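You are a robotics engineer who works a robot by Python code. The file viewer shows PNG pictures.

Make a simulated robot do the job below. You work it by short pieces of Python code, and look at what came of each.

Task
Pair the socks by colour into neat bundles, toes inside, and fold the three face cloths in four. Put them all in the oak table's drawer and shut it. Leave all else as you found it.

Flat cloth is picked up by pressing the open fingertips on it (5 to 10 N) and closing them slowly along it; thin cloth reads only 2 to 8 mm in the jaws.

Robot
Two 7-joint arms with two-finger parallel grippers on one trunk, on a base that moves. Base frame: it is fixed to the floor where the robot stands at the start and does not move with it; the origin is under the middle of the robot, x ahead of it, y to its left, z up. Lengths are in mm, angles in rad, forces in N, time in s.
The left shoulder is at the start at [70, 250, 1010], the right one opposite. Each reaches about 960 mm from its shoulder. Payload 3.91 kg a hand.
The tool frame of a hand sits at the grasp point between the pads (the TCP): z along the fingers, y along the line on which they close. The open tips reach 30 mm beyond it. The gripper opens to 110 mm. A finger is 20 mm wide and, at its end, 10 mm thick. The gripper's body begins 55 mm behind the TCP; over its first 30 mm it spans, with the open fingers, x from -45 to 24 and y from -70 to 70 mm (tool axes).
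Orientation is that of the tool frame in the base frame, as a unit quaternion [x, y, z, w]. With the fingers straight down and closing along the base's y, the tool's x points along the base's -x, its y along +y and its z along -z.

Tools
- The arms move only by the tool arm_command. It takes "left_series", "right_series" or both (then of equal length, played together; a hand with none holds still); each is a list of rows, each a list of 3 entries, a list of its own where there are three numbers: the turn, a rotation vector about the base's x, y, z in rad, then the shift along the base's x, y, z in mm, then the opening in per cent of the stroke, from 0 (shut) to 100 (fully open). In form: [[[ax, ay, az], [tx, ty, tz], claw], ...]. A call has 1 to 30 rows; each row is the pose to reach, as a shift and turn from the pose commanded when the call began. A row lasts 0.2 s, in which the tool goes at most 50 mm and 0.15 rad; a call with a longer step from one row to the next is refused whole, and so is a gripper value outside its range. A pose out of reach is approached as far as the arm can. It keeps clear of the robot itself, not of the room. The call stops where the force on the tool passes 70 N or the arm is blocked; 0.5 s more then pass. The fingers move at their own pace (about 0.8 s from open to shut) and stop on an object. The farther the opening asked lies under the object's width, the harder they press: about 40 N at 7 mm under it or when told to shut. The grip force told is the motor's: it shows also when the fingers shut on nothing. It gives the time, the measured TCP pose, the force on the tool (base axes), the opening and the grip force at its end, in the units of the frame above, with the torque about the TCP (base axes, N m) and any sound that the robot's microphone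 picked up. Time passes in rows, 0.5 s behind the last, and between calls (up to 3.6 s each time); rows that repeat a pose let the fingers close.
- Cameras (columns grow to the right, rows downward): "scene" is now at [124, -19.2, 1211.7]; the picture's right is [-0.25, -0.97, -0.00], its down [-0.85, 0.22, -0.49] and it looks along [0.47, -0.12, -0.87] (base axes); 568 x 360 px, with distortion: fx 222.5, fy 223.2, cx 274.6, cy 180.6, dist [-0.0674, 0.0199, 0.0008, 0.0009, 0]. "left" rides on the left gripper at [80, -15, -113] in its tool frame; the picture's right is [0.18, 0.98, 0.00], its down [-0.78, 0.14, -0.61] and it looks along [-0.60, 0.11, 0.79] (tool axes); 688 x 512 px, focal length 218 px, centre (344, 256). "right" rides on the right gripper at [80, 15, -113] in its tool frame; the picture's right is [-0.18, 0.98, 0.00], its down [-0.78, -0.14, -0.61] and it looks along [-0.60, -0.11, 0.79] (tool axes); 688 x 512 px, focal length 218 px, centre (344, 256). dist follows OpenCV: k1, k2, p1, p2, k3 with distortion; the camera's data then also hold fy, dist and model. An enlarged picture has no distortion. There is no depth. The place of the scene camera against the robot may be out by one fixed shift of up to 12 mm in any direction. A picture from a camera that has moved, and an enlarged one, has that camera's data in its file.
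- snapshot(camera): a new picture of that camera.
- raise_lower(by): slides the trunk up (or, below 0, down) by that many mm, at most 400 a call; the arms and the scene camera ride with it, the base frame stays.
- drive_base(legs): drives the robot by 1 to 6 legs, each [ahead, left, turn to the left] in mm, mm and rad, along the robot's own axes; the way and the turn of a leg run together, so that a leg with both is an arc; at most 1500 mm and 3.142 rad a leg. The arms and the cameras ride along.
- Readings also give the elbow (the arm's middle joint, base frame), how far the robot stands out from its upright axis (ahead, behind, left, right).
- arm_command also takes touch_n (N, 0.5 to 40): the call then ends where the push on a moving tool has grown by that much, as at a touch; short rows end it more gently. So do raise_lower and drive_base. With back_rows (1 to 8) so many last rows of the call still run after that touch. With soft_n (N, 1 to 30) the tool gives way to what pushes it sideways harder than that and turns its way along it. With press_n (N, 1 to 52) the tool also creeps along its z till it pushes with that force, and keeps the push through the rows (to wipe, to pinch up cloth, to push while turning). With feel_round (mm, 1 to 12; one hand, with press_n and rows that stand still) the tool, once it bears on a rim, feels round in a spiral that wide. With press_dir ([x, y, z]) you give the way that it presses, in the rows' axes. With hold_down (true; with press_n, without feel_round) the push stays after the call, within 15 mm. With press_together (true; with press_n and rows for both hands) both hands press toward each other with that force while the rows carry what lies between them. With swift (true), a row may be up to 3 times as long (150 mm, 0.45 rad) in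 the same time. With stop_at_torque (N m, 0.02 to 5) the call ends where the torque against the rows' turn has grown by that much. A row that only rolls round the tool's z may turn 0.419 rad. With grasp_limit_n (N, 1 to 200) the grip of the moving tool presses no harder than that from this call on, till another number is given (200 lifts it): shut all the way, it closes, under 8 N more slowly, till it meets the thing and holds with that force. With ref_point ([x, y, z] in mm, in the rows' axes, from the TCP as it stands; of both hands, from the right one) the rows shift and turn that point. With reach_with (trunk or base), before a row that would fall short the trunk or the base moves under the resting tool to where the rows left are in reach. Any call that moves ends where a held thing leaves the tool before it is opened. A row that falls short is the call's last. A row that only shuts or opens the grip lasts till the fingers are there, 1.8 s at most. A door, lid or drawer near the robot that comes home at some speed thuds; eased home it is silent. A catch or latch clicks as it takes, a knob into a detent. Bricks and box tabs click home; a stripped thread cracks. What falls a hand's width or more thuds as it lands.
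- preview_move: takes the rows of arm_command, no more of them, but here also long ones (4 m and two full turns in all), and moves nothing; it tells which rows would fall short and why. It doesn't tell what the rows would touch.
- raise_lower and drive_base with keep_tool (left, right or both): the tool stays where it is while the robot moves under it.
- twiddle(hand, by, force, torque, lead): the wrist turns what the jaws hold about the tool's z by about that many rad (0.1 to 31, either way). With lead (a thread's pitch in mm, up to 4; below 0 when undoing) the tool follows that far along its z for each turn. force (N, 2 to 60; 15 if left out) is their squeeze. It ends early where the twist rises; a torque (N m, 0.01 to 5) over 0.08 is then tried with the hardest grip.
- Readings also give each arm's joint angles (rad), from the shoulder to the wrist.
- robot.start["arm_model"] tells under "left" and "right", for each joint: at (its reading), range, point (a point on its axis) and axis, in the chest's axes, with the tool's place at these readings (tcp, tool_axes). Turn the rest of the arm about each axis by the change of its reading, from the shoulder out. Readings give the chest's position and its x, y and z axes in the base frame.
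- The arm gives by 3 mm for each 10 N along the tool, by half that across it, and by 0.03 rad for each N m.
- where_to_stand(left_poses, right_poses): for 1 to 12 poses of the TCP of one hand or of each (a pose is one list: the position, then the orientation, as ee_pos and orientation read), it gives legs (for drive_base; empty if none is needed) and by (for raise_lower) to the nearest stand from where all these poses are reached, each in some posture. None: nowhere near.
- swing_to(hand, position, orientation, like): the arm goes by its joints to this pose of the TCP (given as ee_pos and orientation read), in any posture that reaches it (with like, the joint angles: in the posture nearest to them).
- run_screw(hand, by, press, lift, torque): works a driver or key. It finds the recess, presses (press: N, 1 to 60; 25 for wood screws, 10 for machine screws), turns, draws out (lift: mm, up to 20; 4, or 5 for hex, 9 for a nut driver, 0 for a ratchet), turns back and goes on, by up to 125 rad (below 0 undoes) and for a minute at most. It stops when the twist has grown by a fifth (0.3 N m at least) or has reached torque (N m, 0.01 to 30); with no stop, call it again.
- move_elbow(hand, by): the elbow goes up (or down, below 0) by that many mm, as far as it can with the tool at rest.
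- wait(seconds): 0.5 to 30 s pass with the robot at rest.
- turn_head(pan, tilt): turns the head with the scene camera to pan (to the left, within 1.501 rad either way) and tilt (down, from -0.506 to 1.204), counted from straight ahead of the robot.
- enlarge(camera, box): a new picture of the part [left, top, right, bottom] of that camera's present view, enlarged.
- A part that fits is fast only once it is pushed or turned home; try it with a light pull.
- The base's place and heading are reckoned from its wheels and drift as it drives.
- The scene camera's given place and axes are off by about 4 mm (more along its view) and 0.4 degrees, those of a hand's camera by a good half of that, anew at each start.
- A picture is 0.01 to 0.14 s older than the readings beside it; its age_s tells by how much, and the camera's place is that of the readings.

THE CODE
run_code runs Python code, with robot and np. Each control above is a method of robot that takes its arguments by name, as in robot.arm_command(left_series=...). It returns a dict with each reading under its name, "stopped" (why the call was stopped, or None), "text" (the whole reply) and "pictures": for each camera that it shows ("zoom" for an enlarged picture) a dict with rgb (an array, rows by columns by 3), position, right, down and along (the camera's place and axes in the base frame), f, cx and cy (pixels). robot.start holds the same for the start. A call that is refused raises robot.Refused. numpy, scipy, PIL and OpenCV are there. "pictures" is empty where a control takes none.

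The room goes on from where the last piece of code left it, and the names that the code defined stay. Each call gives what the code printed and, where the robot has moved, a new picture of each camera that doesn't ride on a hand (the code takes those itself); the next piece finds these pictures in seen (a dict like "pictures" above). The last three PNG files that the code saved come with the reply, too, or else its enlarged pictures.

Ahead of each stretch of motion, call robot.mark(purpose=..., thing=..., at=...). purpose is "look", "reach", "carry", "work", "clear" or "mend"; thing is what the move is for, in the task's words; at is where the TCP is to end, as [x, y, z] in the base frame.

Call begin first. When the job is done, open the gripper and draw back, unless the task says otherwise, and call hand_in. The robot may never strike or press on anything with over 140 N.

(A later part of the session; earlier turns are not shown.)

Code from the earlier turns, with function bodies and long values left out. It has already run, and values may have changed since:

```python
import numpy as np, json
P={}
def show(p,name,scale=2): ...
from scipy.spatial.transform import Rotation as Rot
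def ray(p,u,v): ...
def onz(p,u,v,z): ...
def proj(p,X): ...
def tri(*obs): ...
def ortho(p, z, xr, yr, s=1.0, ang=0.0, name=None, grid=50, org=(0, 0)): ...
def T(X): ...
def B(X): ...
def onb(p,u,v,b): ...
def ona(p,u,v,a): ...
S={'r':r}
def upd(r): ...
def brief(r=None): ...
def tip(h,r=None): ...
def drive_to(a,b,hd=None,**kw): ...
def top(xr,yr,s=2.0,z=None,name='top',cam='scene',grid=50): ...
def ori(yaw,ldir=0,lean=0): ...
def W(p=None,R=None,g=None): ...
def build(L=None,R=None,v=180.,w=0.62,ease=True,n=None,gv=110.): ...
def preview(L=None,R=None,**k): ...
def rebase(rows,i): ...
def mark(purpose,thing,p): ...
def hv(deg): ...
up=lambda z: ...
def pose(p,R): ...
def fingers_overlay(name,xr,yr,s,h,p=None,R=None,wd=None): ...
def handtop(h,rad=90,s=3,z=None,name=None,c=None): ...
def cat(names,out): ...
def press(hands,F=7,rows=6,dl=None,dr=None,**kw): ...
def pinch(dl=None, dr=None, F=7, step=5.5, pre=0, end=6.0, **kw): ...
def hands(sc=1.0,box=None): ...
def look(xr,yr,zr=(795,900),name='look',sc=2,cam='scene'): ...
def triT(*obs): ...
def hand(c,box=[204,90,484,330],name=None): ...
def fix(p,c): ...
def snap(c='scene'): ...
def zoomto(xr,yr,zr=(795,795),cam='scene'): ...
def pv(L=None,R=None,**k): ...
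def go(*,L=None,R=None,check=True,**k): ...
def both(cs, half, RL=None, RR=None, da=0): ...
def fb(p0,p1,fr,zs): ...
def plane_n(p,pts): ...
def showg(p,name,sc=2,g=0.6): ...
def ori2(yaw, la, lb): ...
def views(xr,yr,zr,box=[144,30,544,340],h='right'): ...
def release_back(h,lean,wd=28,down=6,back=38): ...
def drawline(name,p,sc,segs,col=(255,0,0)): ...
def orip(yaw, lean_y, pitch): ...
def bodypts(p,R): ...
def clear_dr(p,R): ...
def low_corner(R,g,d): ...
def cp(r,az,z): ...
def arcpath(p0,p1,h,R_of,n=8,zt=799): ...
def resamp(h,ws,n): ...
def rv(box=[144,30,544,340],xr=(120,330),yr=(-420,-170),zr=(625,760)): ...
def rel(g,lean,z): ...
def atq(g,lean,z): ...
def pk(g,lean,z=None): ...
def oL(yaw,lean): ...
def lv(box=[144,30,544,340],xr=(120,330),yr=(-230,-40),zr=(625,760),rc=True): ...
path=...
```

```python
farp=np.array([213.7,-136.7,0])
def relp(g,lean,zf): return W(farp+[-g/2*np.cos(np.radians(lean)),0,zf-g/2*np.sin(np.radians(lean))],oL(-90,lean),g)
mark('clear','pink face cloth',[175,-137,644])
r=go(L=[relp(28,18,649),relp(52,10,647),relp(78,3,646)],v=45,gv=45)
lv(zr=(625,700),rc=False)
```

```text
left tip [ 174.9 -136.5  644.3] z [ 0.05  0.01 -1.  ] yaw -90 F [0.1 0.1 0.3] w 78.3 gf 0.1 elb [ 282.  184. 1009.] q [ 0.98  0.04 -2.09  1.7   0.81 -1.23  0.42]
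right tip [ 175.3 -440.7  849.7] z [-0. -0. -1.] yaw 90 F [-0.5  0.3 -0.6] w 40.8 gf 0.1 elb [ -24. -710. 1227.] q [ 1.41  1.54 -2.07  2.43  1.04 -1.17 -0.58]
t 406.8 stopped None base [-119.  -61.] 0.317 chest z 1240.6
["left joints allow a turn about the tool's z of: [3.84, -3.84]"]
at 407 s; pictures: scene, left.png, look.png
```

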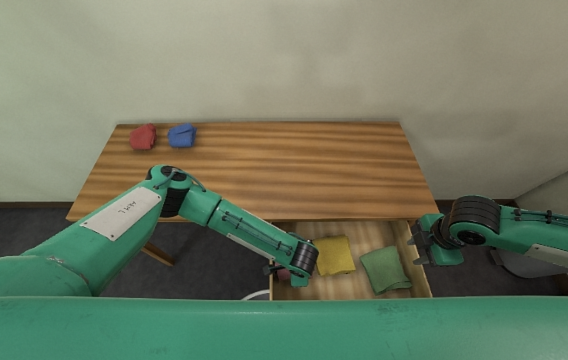

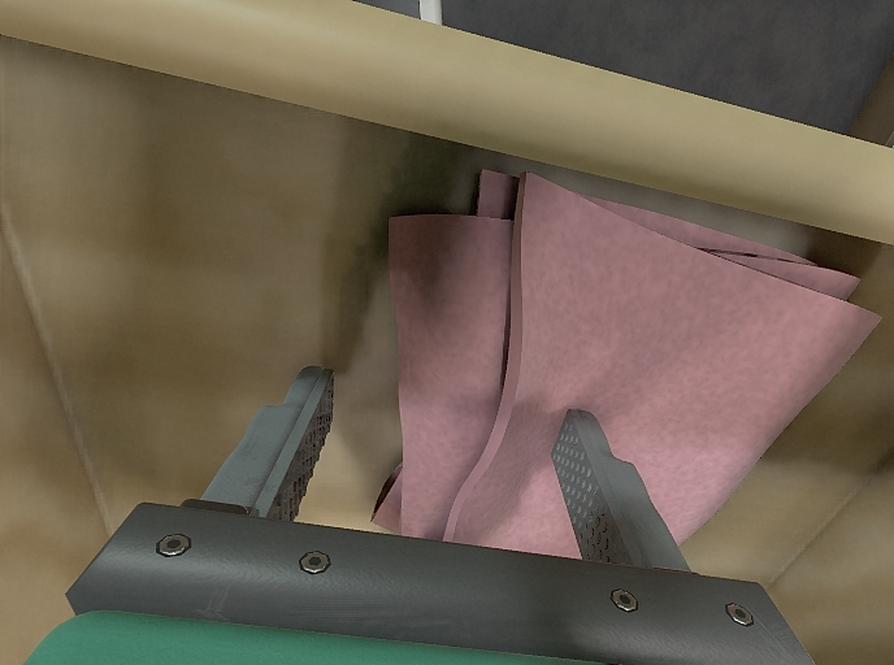

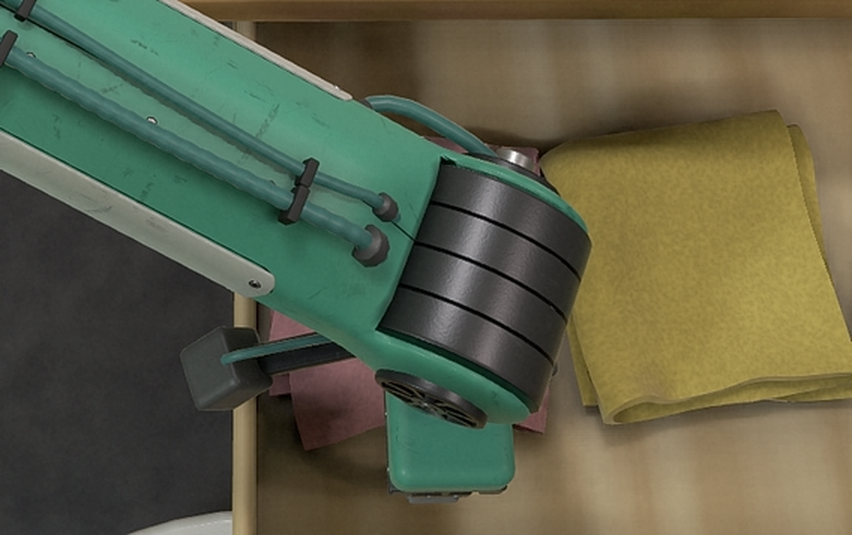

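```python
ql=P['left']; qs=P['a']
print('L2',triT((ql,389/1.3,217/1.3),(qs,305/1.5,450/1.5)),'L3',triT((ql,483/1.3,170/1.3),(qs,270/1.5,396/1.5)))
for z in (646,656,666): print('L1',T(onz(ql,527/1.3,173/1.3,z)).round())
handtop('left',110,3.5,642,c=[220,-140,0])
top((540,760),(200,560),2.6,812,'tsock',grid=20)
look((560,750),(230,540),(795,840),name='socks',sc=1.8)
```

```text
L2 (array([149. , -84.1, 617.2]), [0.5, 0.5]) L3 (array([178.9, -68. , 588.8]), [0.1, 0.1])
L1 [183. -64. 646.]
L1 [181. -63. 656.]
L1 [179. -63. 666.]
at 407 s; pictures: ht_left.png, tsock.png, socks.png
```

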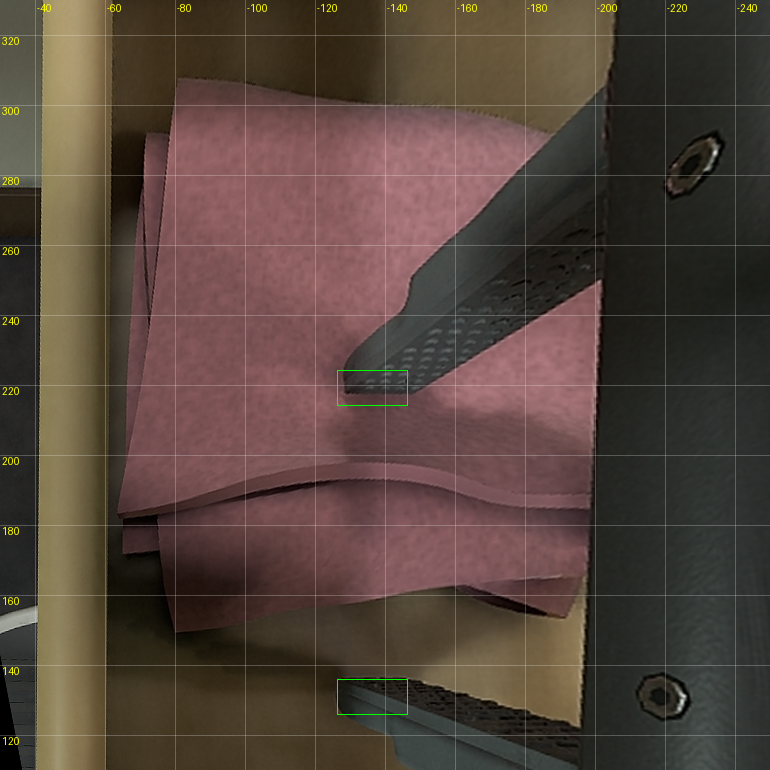

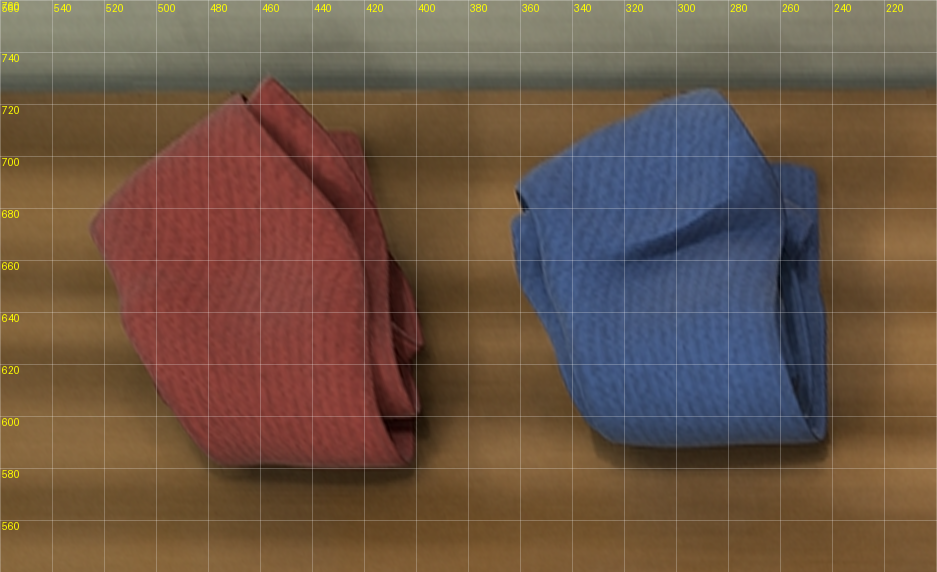

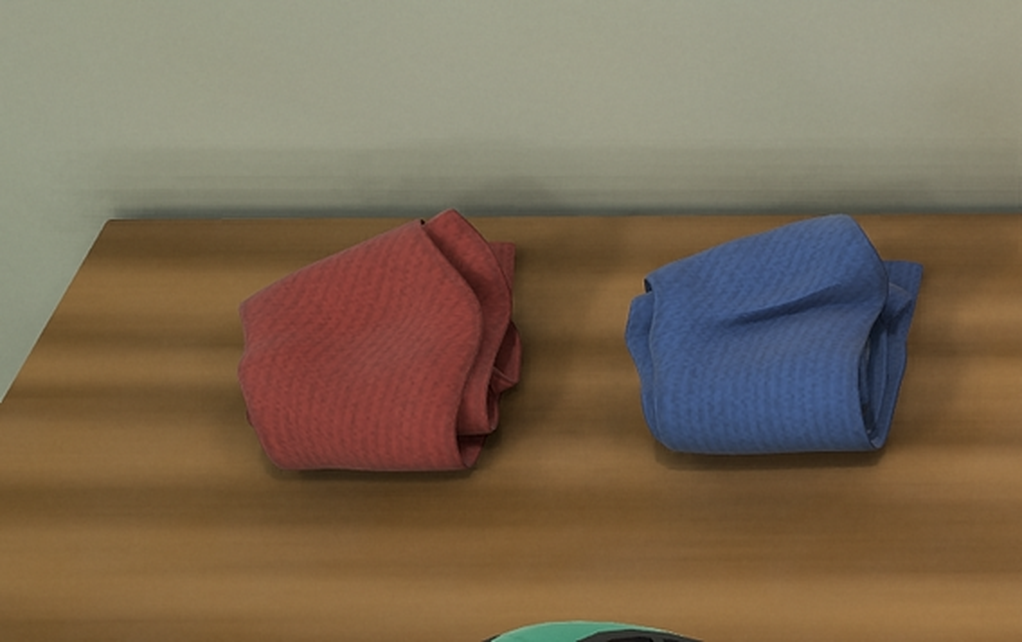

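```python
q=zoomto((575,715),(235,290),(795,830)); P['sb']=q; showg(q,'sb',1.8,0.55)
q=zoomto((570,720),(390,450),(795,830)); P['sr']=q; showg(q,'sr',1.8,0.55)
print([k for k in S.keys()]); print([k for k in P.keys()])
```

```text
['r', 'g']
['s0', 'l0', 'r0', 'z0', 's1', 'z1', 'z2', 'z3', 's2', 'z4', 'z6', 's3', 't1', 't2', 'left', 'right', 'a', 't', 'c0', 'cy', 'cp', 'cg', 'rr', 'll', 'rz', 'b', 'h', 'd', 'l', 'z', 'lz', 'r', 'sb', 'sr']
at 407 s; pictures: sb.png, sr.png
```

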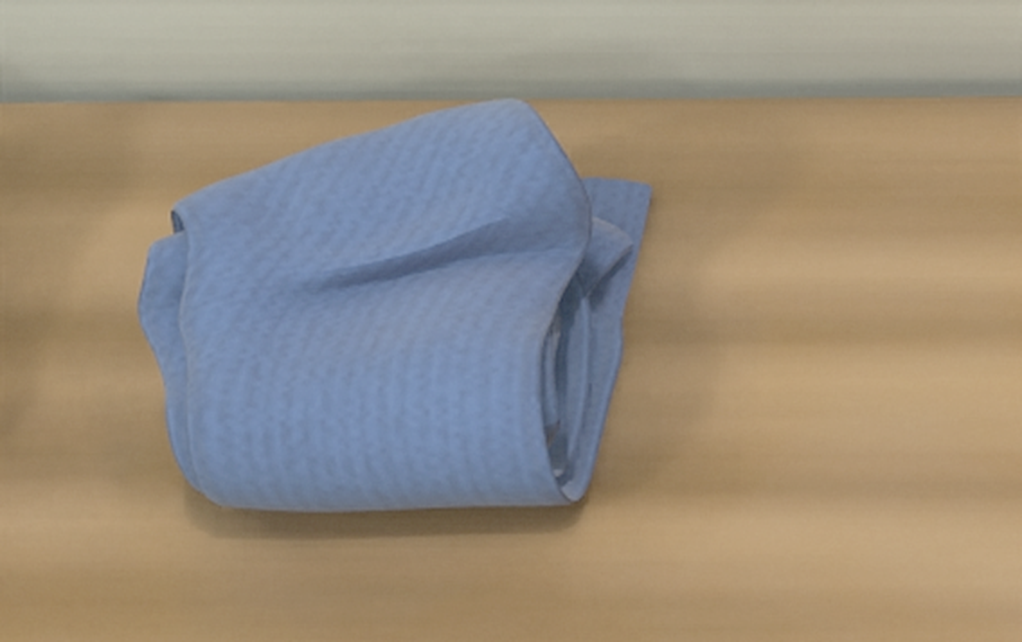

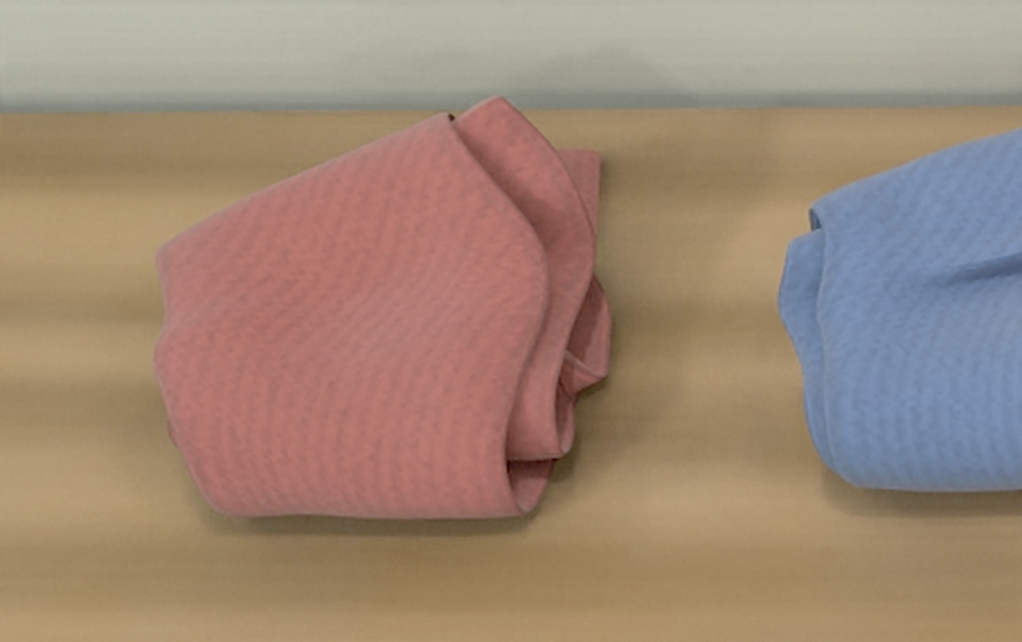

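```python
mark('reach','blue sock bundle',[610,293,810])
path=[W([177,-136,695],oL(-90,3),76),W([205,-105,825],oL(-90,5),70),W([370,60,900],oL(-90,8),64),W([570,262,885],oL(-90,11),60),W([609,293,836],oL(-90,12),60)]
r=go(L=path,v=220)
top((30,330),(-560,-30),1.8,640,'ts',cam='scene',grid=20)
P['left']=robot.enlarge(camera='left',box=[144,30,544,340])['pictures']['zoom']; showg(P['left'],'left',1.3,0.7)
handtop('left',100,4,815,c=[640,300,0])
```

```text
left tip [608.7 292.6 835.5] z [ 0.2  -0.01 -0.98] yaw -90 F [-0.3  0.1  0. ] w 60.3 gf 0.0 elb [ 252.  451. 1185.] q [ 1.4   0.77 -1.8   1.27  1.44 -1.03 -1.  ]
right tip [ 175.6 -440.3  849.8] z [-0. -0. -1.] yaw 90 F [-0.3  0.3 -0.7] w 40.8 gf 0.1 elb [ -25. -711. 1227.] q [ 1.41  1.55 -2.07  2.43  1.03 -1.17 -0.58]
t 411.7 stopped None base [-119.  -61.] 0.317 chest z 1240.9
["left joints allow a turn about the tool's z of: [1.92, -4.014]"]
at 412 s; pictures: scene, ts.png, left.png, ht_left.png
```

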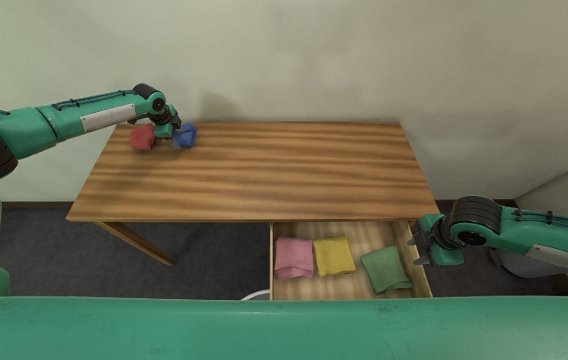

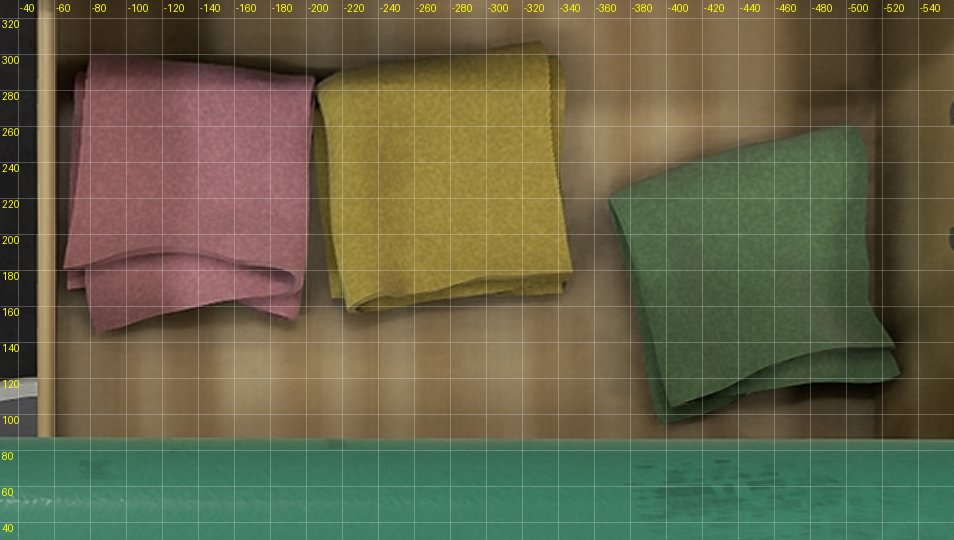

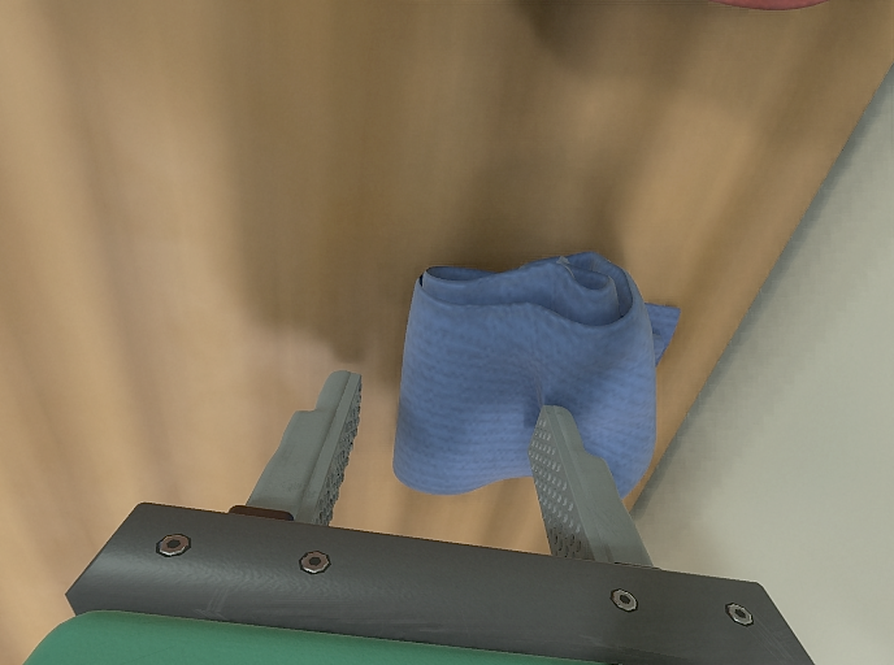

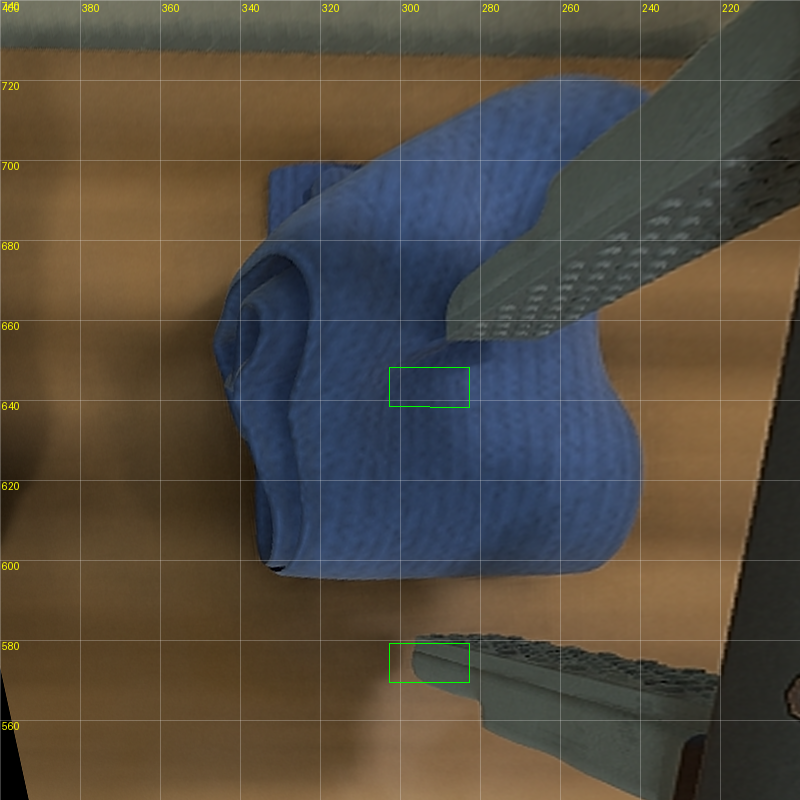

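```python
r=go(L=[W([615,291,824],oL(-90,13),60),W([615,291,812],oL(-90,14),60)],v=50,quiet=True); print(T(r['left_force']))
r=press(('left',),7,4,press_dir=[0,0,-1])
p,R_=tip('left'); print('outer corner z',p[2]-40*np.sin(np.radians(14)),'inner corner z',p[2]+30*np.sin(np.radians(14)))
P['left']=robot.enlarge(camera='left',box=[204,90,484,320])['pictures']['zoom']; showg(P['left'],'left',1.3,0.65)
look((560,750),(220,400),(795,840),name='socks',sc=1.5)
```

```text
[-0.1579162   0.15831131  0.5       ]
left tip [615.4 291.2 807.2] z [ 0.24  0.   -0.97] yaw -90 F [-0.8  1.3  6.3] w 60.3 gf 0.2 elb [ 256.  444. 1170.] q [ 1.35  0.74 -1.8   1.24  1.38 -0.96 -0.96]
right tip [ 175.2 -440.4  849.8] z [-0. -0. -1.] yaw 90 F [-0.3  0.2 -0.5] w 40.8 gf 0.1 elb [ -25. -710. 1227.] q [ 1.41  1.55 -2.07  2.43  1.03 -1.17 -0.58]
t 414.3 stopped None base [-119.  -61.] 0.317 chest z 1240.7
["left joints allow a turn about the tool's z of: [1.92, -4.014]"]
outer corner z 797.5292041097717 inner corner z 814.4637368017485
at 416 s; pictures: scene, left.png, socks.png
```

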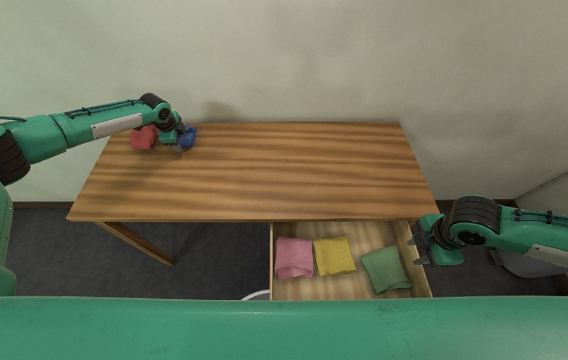

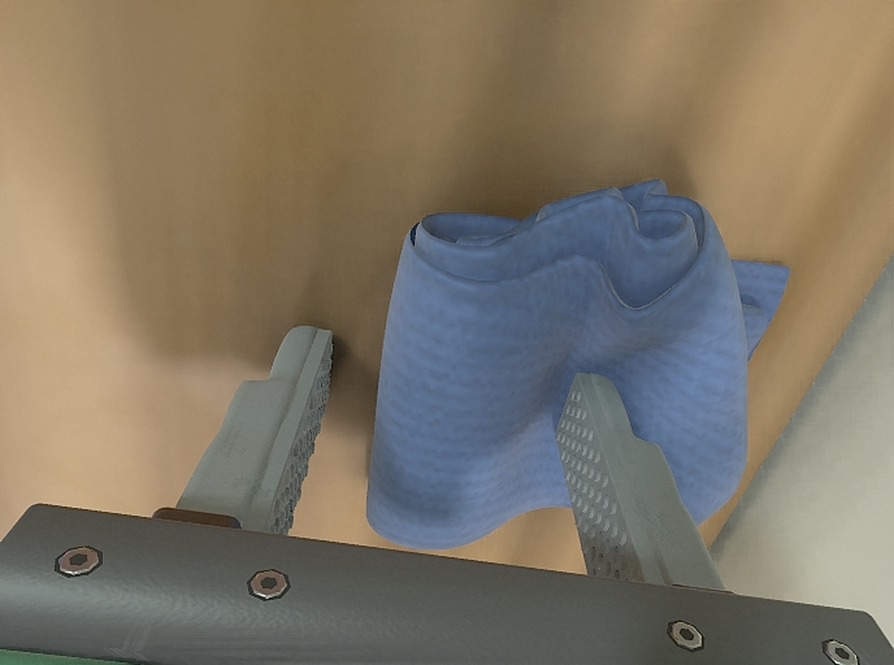

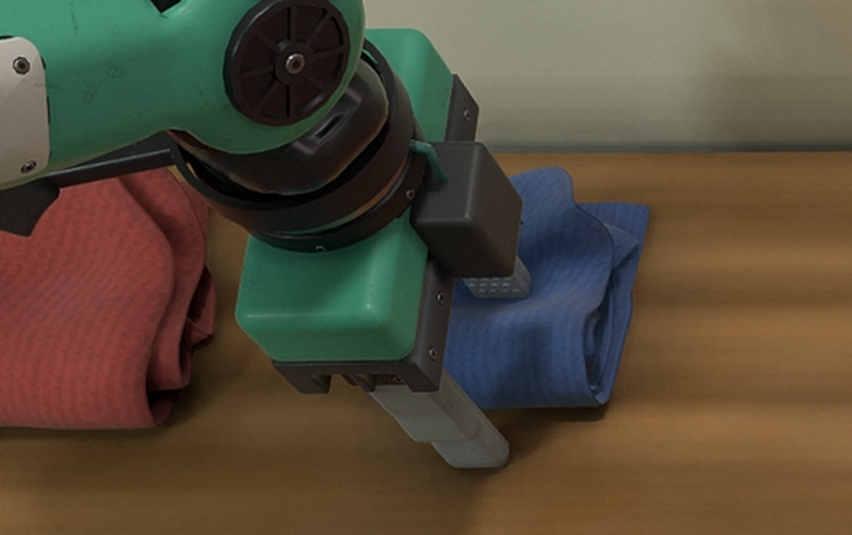

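```python
def pk2(I,g,lean,z=None,zt=797.5,yaw=-90):
    u=-hv(yaw+90); c=np.array(I,float)+u*max(g,12)/2*np.cos(np.radians(lean)); c[2]=zt+(g/2+10)*np.sin(np.radians(lean)) if z is None else z
    return W(c,oL(yaw,lean),g)
Ib=[644.5,291.2,0]
path=[pk2(Ib,47,15.5),pk2(Ib,35,19.5),pk2(Ib,25,22,807.5),pk2(Ib,14,22,809.5),pk2(Ib,0,22,810)]
r=go(L=path,v=40,w=0.3,gv=28,ease=False,hold=2,press_n=7,press_dir=[0,0,-1])
P['left']=robot.enlarge(camera='left',box=[234,100,454,310])['pictures']['zoom']; showg(P['left'],'left',1.3,0.6)
look((560,750),(220,400),(795,840),name='socks',sc=1.5)
```

```text
left tip [638.4 290.4 808.6] z [ 0.38 -0.   -0.93] yaw -90 F [-2.2  0.5  7.1] w 12.2 gf 39.2 elb [ 252.  447. 1164.] q [ 1.33  0.75 -1.79  1.25  1.25 -0.83 -0.89]
right tip [ 175.2 -440.4  849.8] z [-0. -0. -1.] yaw 90 F [-0.1  0.4 -0.7] w 40.8 gf 0.2 elb [ -25. -710. 1227.] q [ 1.41  1.55 -2.07  2.43  1.04 -1.17 -0.58]
t 418.8 stopped None base [-119.  -61.] 0.317 chest z 1240.6
["left joints allow a turn about the tool's z of: [2.094, -4.014]"]
at 419 s; pictures: scene, left.png, socks.png
```

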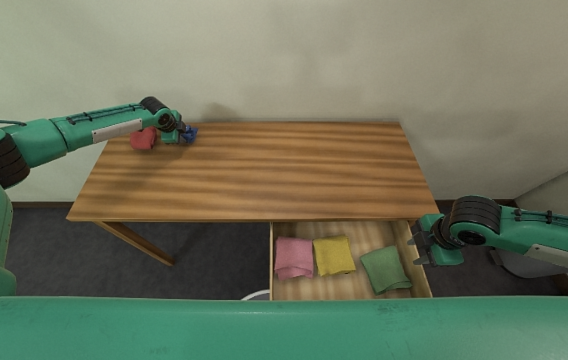

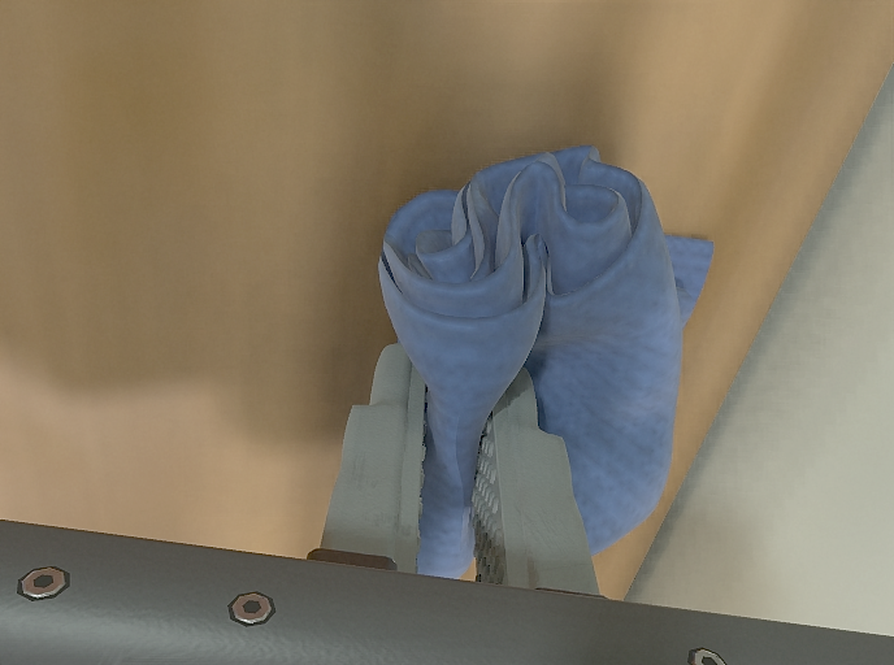

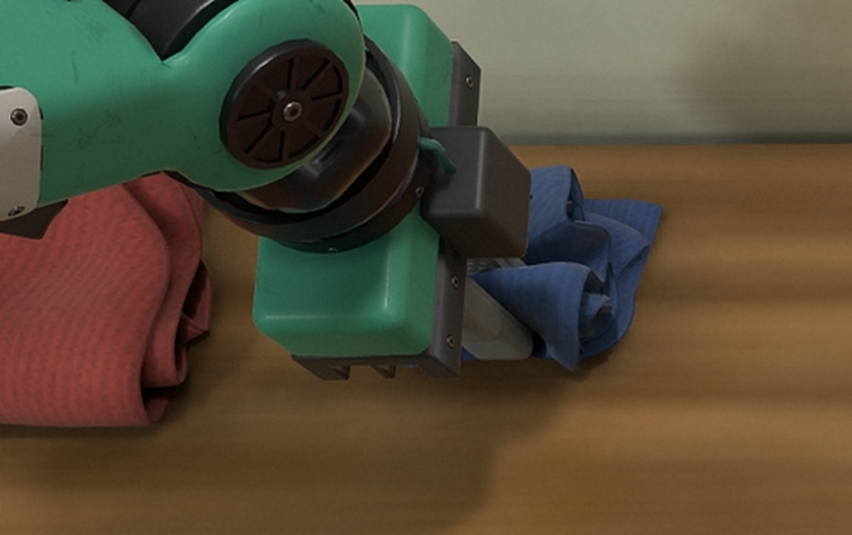

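```python
def oD(yaw,lean,pitch):
    # left hand: lean toward the near finger's side, pitch away from the camera side
    d=hv(yaw+90); n=np.array([-d[1],d[0],0])
    return Rot.from_rotvec(-np.radians(lean)*n)*Rot.from_rotvec(np.radians(pitch)*d)*ori(yaw)
def camclear(p,R,h='left'):
    c=np.array(p)+R.apply([88,-15 if h=='left' else 15,-150])
    d1=np.hypot(max(0,c[0]-26,8-c[0]),max(0,c[2]-772)); d2=np.hypot(max(0,c[0]-36),max(0,c[2]-735))
    return c.round(),round(min(d1,d2)-28,1)
for lean,p in ((25,[96,-154,652]),(3,[96,-180,648])):
    for pitch in (10,18,22): R_=oD(0,lean,pitch); print(lean,pitch,R_.as_matrix()[:,2].round(2),camclear(p,R_),clear_dr(p,R_))
mark('carry','blue sock bundle',[96,-154,652])
r=go(L=[W([639,290,845],oL(-90,26),0),W([630,285,900],oL(-88,28),0)],v=120)
P['left']=robot.enlarge(camera='left',box=[234,100,454,310])['pictures']['zoom']; showg(P['left'],'left',1.3,0.6)
look((560,750),(220,400),(795,910),name='socks',sc=1.5)
```

```text
25 10 [-0.17  0.42 -0.89] (array([  35., -236.,  793.]), np.float64(-4.6)) (np.float64(49.1), np.float64(250.4), np.float64(101.2))
25 18 [-0.31  0.4  -0.86] (array([  59., -239.,  800.]), np.float64(14.8)) (np.float64(61.4), np.float64(250.1), np.float64(97.2))
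25 22 [-0.37  0.39 -0.84] (array([  71., -240.,  802.]), np.float64(25.5)) (np.float64(67.6), np.float64(250.7), np.float64(95.0))
3 10 [-0.17  0.05 -0.98] (array([  35., -204.,  810.]), np.float64(11.1)) (np.float64(49.1), np.float64(266.2), np.float64(52.3))
3 18 [-0.31  0.05 -0.95] (array([  59., -204.,  817.]), np.float64(27.5)) (np.float64(61.4), np.float64(266.3), np.float64(51.9))
3 22 [-0.37  0.05 -0.93] (array([  71., -204.,  819.]), np.float64(36.8)) (np.float64(67.6), np.float64(266.5), np.float64(51.8))
left tip [630.5 285.1 896.8] z [ 0.47  0.02 -0.88] yaw -88 F [-0.1  0.1 -0.5] w 11.9 gf 37.5 elb [ 230.  478. 1203.] q [ 1.45  0.86 -1.77  1.48  1.13 -0.92 -0.71]
right tip [ 175.6 -440.1  850. ] z [-0. -0. -1.] yaw 90 F [ 0.2  0.5 -0.5] w 40.8 gf 0.0 elb [ -25. -711. 1227.] q [ 1.41  1.55 -2.07  2.43  1.04 -1.17 -0.58]
t 420.5 stopped None base [-119.  -61.] 0.317 chest z 1240.1
["left joints allow a turn about the tool's z of: [2.443, -5.061]"]
at 421 s; pictures: scene, left.png, socks.png
```

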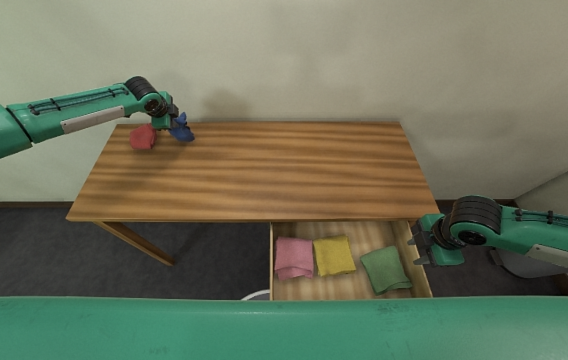

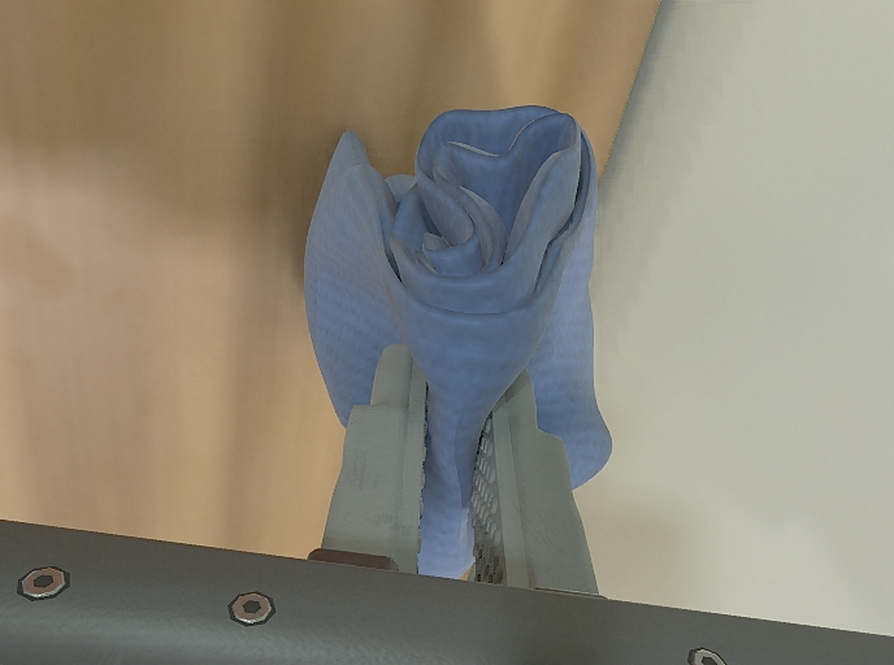

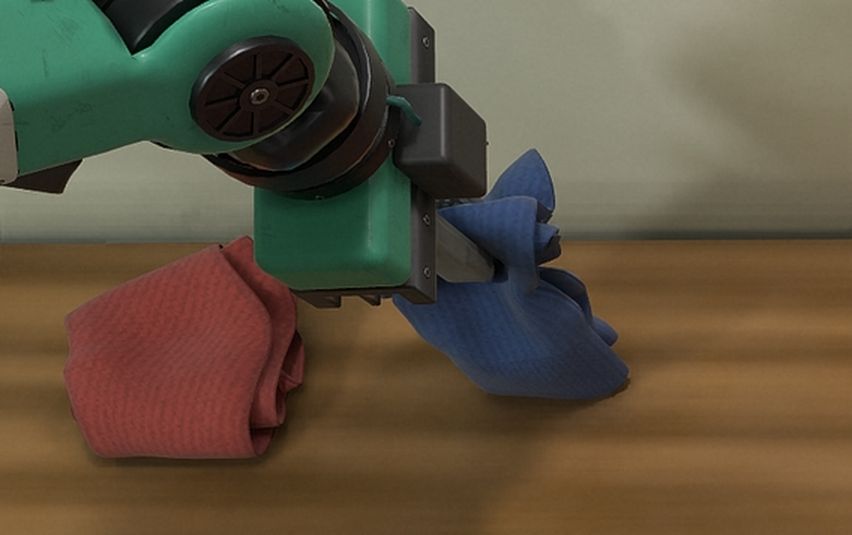

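```python
qs=look((560,750),(220,400),(795,910),name='socks',sc=1.5); ql=P['left']
for z in (797,810,825,840): print(z,'cuff R',T(onz(qs,630/1.5,380/1.5,z)).round(),'cuff L',T(onz(qs,492/1.5,393/1.5,z)).round(),'left cam corner',T(onz(ql,348/1.3,133/1.3,z)).round(),T(onz(ql,345/1.3,428/1.3,z)).round())
print('far tip',triT((qs,535/1.5,150/1.5),(ql,610/1.3,450/1.3)))
```

```text
797 cuff R [643. 249. 797.] cuff L [635. 314. 797.] left cam corner [641. 317. 797.] [654. 208. 797.]
810 cuff R [631. 243. 810.] cuff L [623. 306. 810.] left cam corner [635. 320. 810.] [648. 217. 810.]
825 cuff R [616. 235. 825.] cuff L [608. 297. 825.] left cam corner [629. 323. 825.] [641. 228. 825.]
840 cuff R [601. 228. 840.] cuff L [594. 289. 840.] left cam corner [623. 326. 840.] [634. 238. 840.]
far tip (array([682.9, 267.6, 903.6]), [1.2, 1.2])
at 421 s; pictures: socks.png
```

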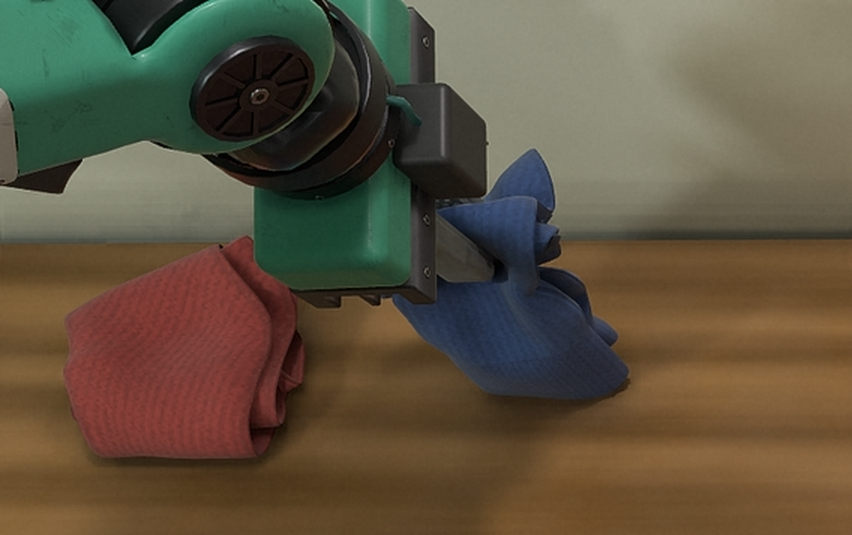

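```python
Lw=[W([598,268,925],oD(-82,27,0),0),W([420,130,930],oD(-55,25,0),0),W([235,-45,912],oD(-22,24,4),0),W([112,-116,845],oD(-2,24,9),0),W([98,-123,775],oD(0,24,12),0)]
RH=ori(90,180,55); zH=RH.apply([0,0,1]); hp_open=np.array([-13.9,-291.1,698.8])
Rw=[W([150,-440,848],ori(90,180,8),38),W([60,-425,832],ori(90,180,30),34),W([-40,-370,808],ori(90,180,50),30),W([-58,-315,770],RH,30),W(hp_open-48*zH,RH,30)]
print(pv(Lw,Rw,v=190))
r=go(L=Lw,R=Rw,v=190)
P['left']=robot.enlarge(camera='left',box=[144,30,544,340])['pictures']['zoom']; showg(P['left'],'left',1.3,0.6)
P['right']=robot.enlarge(camera='right',box=[144,30,544,340])['pictures']['zoom']; showg(P['right'],'right',1.0,0.7)
```

```text
right hand would fall short: row 2, 3, 4, 5, 6, 7, 8, 9, 10, 11, 12, 13, 14, 15, 16, 17, 18, 19, 20, 21, 22 (row 2: joint 4 at its end (1 is at the shoulder); short by 3.0 mm and 0.017 rad; another posture of the arm reaches the last pose; with reach_with the robot looks for a place from which the rows are in reach)
Traceback (most recent call last):
  File "code164", line 5, in <module>
    r=go(L=Lw,R=Rw,v=190)
  File "code48", line 10, in go
    assert t.startswith('every row'),t
           ~~~~~~~~~~~~^^^^^^^^^^^^^
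AssertionError: right hand would fall short: row 2, 3, 4, 5, 6, 7, 8, 9, 10, 11, 12, 13, 14, 15, 16, 17, 18, 19, 20, 21, 22 (row 2: joint 4 at its end (1 is at the shoulder); short by 3.0 mm and 0.017 rad; another posture of the arm reaches the last pose; with reach_with the robot looks for a place from which the rows are in reach)
at 421 s; pictures: scene
```

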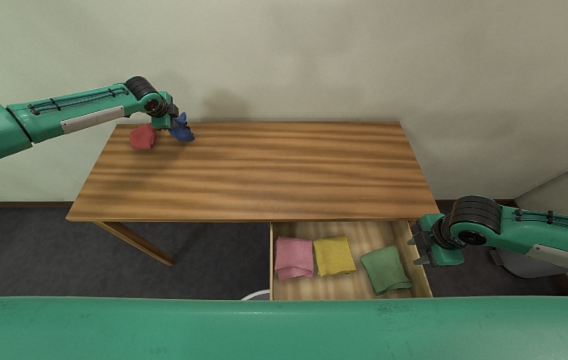

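```python
Rw=[W([178,-445,812],ori(90,180,18),36),W([130,-440,808],ori(90,180,45),32),W([-35,-375,806],ori(90,180,55),30),W([-60,-315,772],RH,30),W(hp_open-48*zH,RH,30)]
r=go(L=Lw,R=Rw,v=190)
P['left']=robot.enlarge(camera='left',box=[144,30,544,340])['pictures']['zoom']; showg(P['left'],'left',1.3,0.6)
P['right']=robot.enlarge(camera='right',box=[144,30,544,340])['pictures']['zoom']; showg(P['right'],'right',1.0,0.7)
```

```text
left tip [  97.8 -123.3  774.6] z [-0.2  0.4 -0.9] yaw 0 F [-0.2  0.3  0.1] w 11.6 gf 37.0 elb [ 311.  103. 1077.] q [ 1.16 -0.17 -2.03  1.78  1.47 -1.56  2.1 ]
right tip [ -53.2 -291.6  726.3] z [ 0.82 -0.01 -0.58] yaw 90 F [ 0.2  0.2 -0.6] w 31.8 gf 0.1 elb [ -99. -610.  979.] q [-0.16  0.89 -1.92  2.06 -1.32 -1.7   0.46]
t 425.8 stopped None base [-119.  -61.] 0.317 chest z 1240.5
["left joints allow a turn about the tool's z of: [5.061, -0.873]", "right joints allow a turn about the tool's z of: [2.443, -3.491]"]
at 427 s; pictures: scene, left.png, right.png
```

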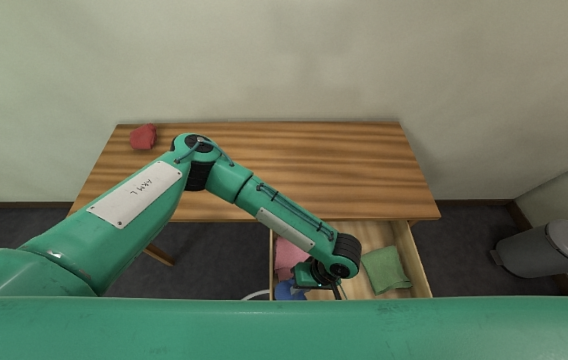

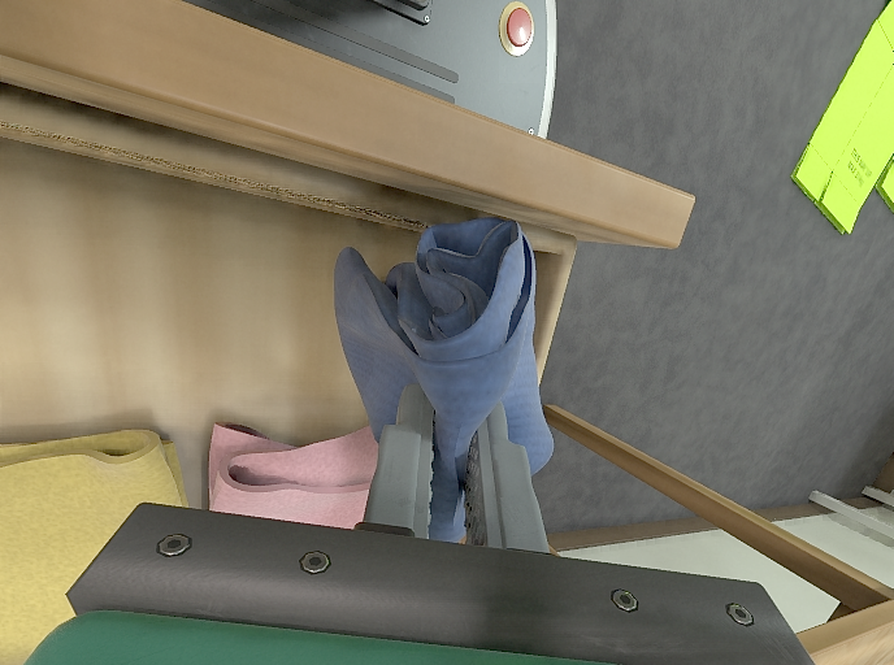

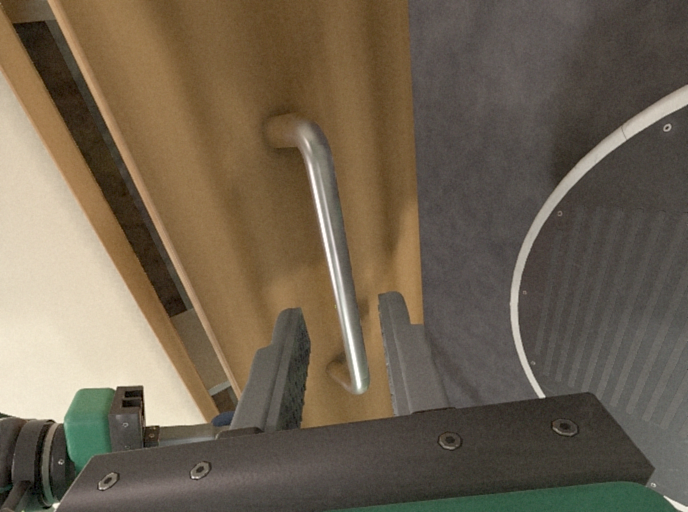

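```python
brief()
P['left']=robot.enlarge(camera='left',box=[144,30,544,340])['pictures']['zoom']; showg(P['left'],'left',1.3,0.6); ql=P['left']
for nm,(u,v),zs in (('front side',(480,219),(750,765,780)),('far tip',(552,450),(770,785)),('far side',(537,270),(750,765,780)),('cuff corner',(348,247),(670,690,710))):
    print(nm,[T(onz(ql,u/1.3,v/1.3,z)).round() for z in zs])
P['a']=zoomto((60,200),(-230,-40),(640,800)); showg(P['a'],'look',1.5,0.7)
```

```text
left tip [  97.8 -123.3  774.6] z [-0.2  0.4 -0.9] yaw 0 F [-0.2  0.3  0.1] w 11.6 gf 37.0 elb [ 311.  103. 1077.] q [ 1.16 -0.17 -2.03  1.78  1.47 -1.56  2.1 ]
right tip [ -53.2 -291.6  726.3] z [ 0.82 -0.01 -0.58] yaw 90 F [ 0.2  0.2 -0.6] w 31.8 gf 0.1 elb [ -99. -610.  979.] q [-0.16  0.89 -1.92  2.06 -1.32 -1.7   0.46]
t 425.8 stopped None base [-119.  -61.] 0.317 chest z 1240.5
["left joints allow a turn about the tool's z of: [5.061, -0.873]", "right joints allow a turn about the tool's z of: [2.443, -3.491]"]
front side [array([  36., -111.,  750.]), array([  37., -119.,  765.]), array([  38., -127.,  780.])]
far tip [array([114., -68., 770.]), array([107., -82., 785.])]
far side [array([ 48., -82., 750.]), array([ 48., -93., 765.]), array([  48., -104.,  780.])]
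cuff corner [array([  53., -134.,  670.]), array([  53., -139.,  690.]), array([  52., -145.,  710.])]
at 432 s; pictures: left.png, look.png
```

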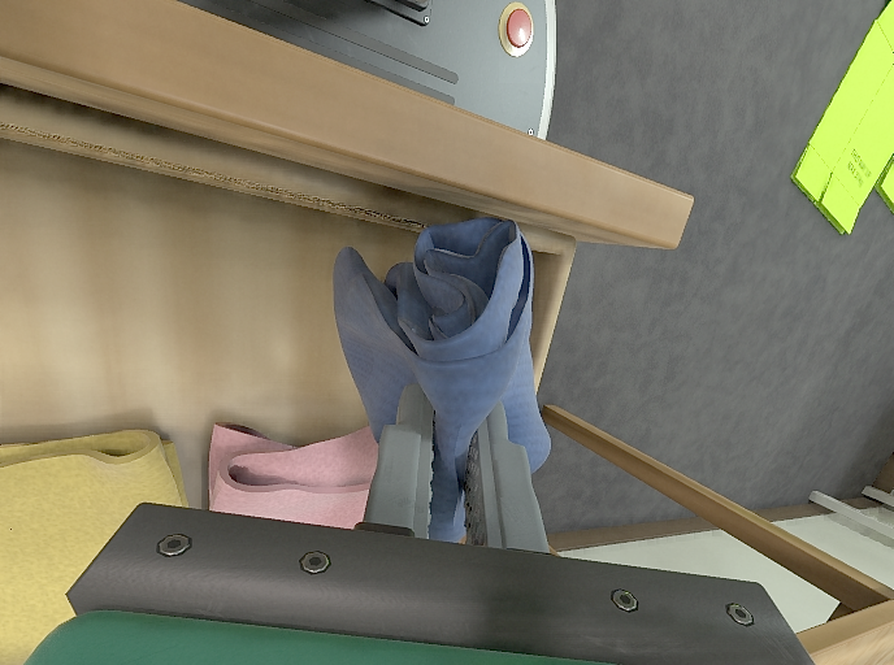

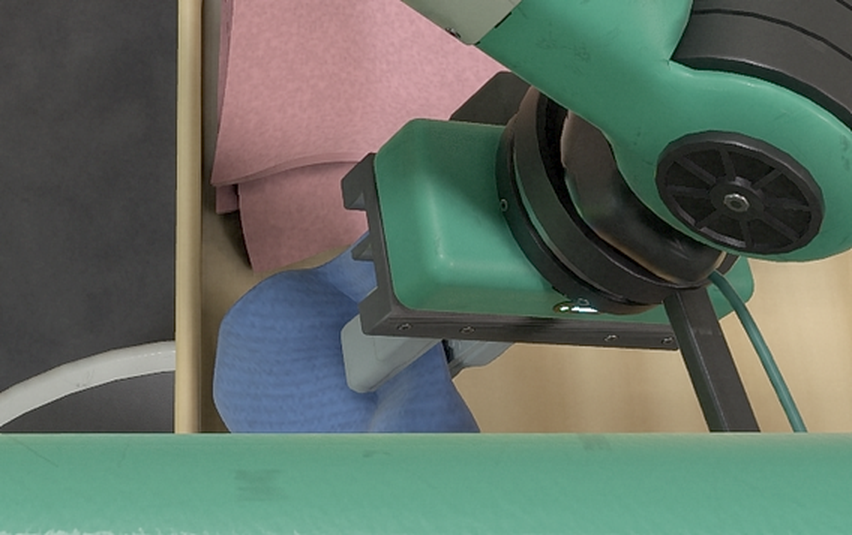

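```python
mark('carry','blue sock bundle',[102,-176,653])
path=[W([105,-124,738],oD(0,24,13),0),W([105,-151,708],oD(0,25,16),0),W([104,-192,679],oD(0,24,19),0),W([102,-177,654],oD(0,20,20),0)]
for p,R_,_ in path: print(camclear(p,R_),clear_dr(p,R_))
r=go(L=path,v=90)
P['left']=robot.enlarge(camera='left',box=[144,30,544,340])['pictures']['zoom']; showg(P['left'],'left',1.3,0.6)
P['a']=zoomto((60,200),(-260,-40),(630,700)); showg(P['a'],'look',1.5,0.7)
```

```text
(array([  53., -205.,  884.]), np.float64(86.7)) (99, 99, 99)
(array([  62., -236.,  854.]), np.float64(61.8)) (np.float64(77.4), 99, 99)
(array([  70., -275.,  829.]), np.float64(43.5)) (np.float64(71.0), np.float64(226.6), np.float64(179.2))
(array([  71., -250.,  810.]), np.float64(30.3)) (np.float64(70.5), np.float64(239.5), np.float64(113.2))
left tip [ 103.1 -175.6  653.5] z [-0.35  0.32 -0.88] yaw 0 F [-0.7 -0.1  1. ] w 11.6 gf 36.5 elb [254.  87. 994.] q [ 0.91 -0.21 -2.04  1.35  1.39 -1.45  1.8 ]
right tip [ -53.4 -291.6  726.5] z [ 0.82 -0.01 -0.58] yaw 90 F [ 0.3  0.1 -0.1] w 31.8 gf 0.0 elb [ -99. -610.  979.] q [-0.16  0.89 -1.92  2.07 -1.32 -1.7   0.46]
t 435.2 stopped None base [-119.  -61.] 0.317 chest z 1240.2
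["left joints allow a turn about the tool's z of: [4.712, -1.222]"]
at 437 s; pictures: scene, left.png, look.png
```

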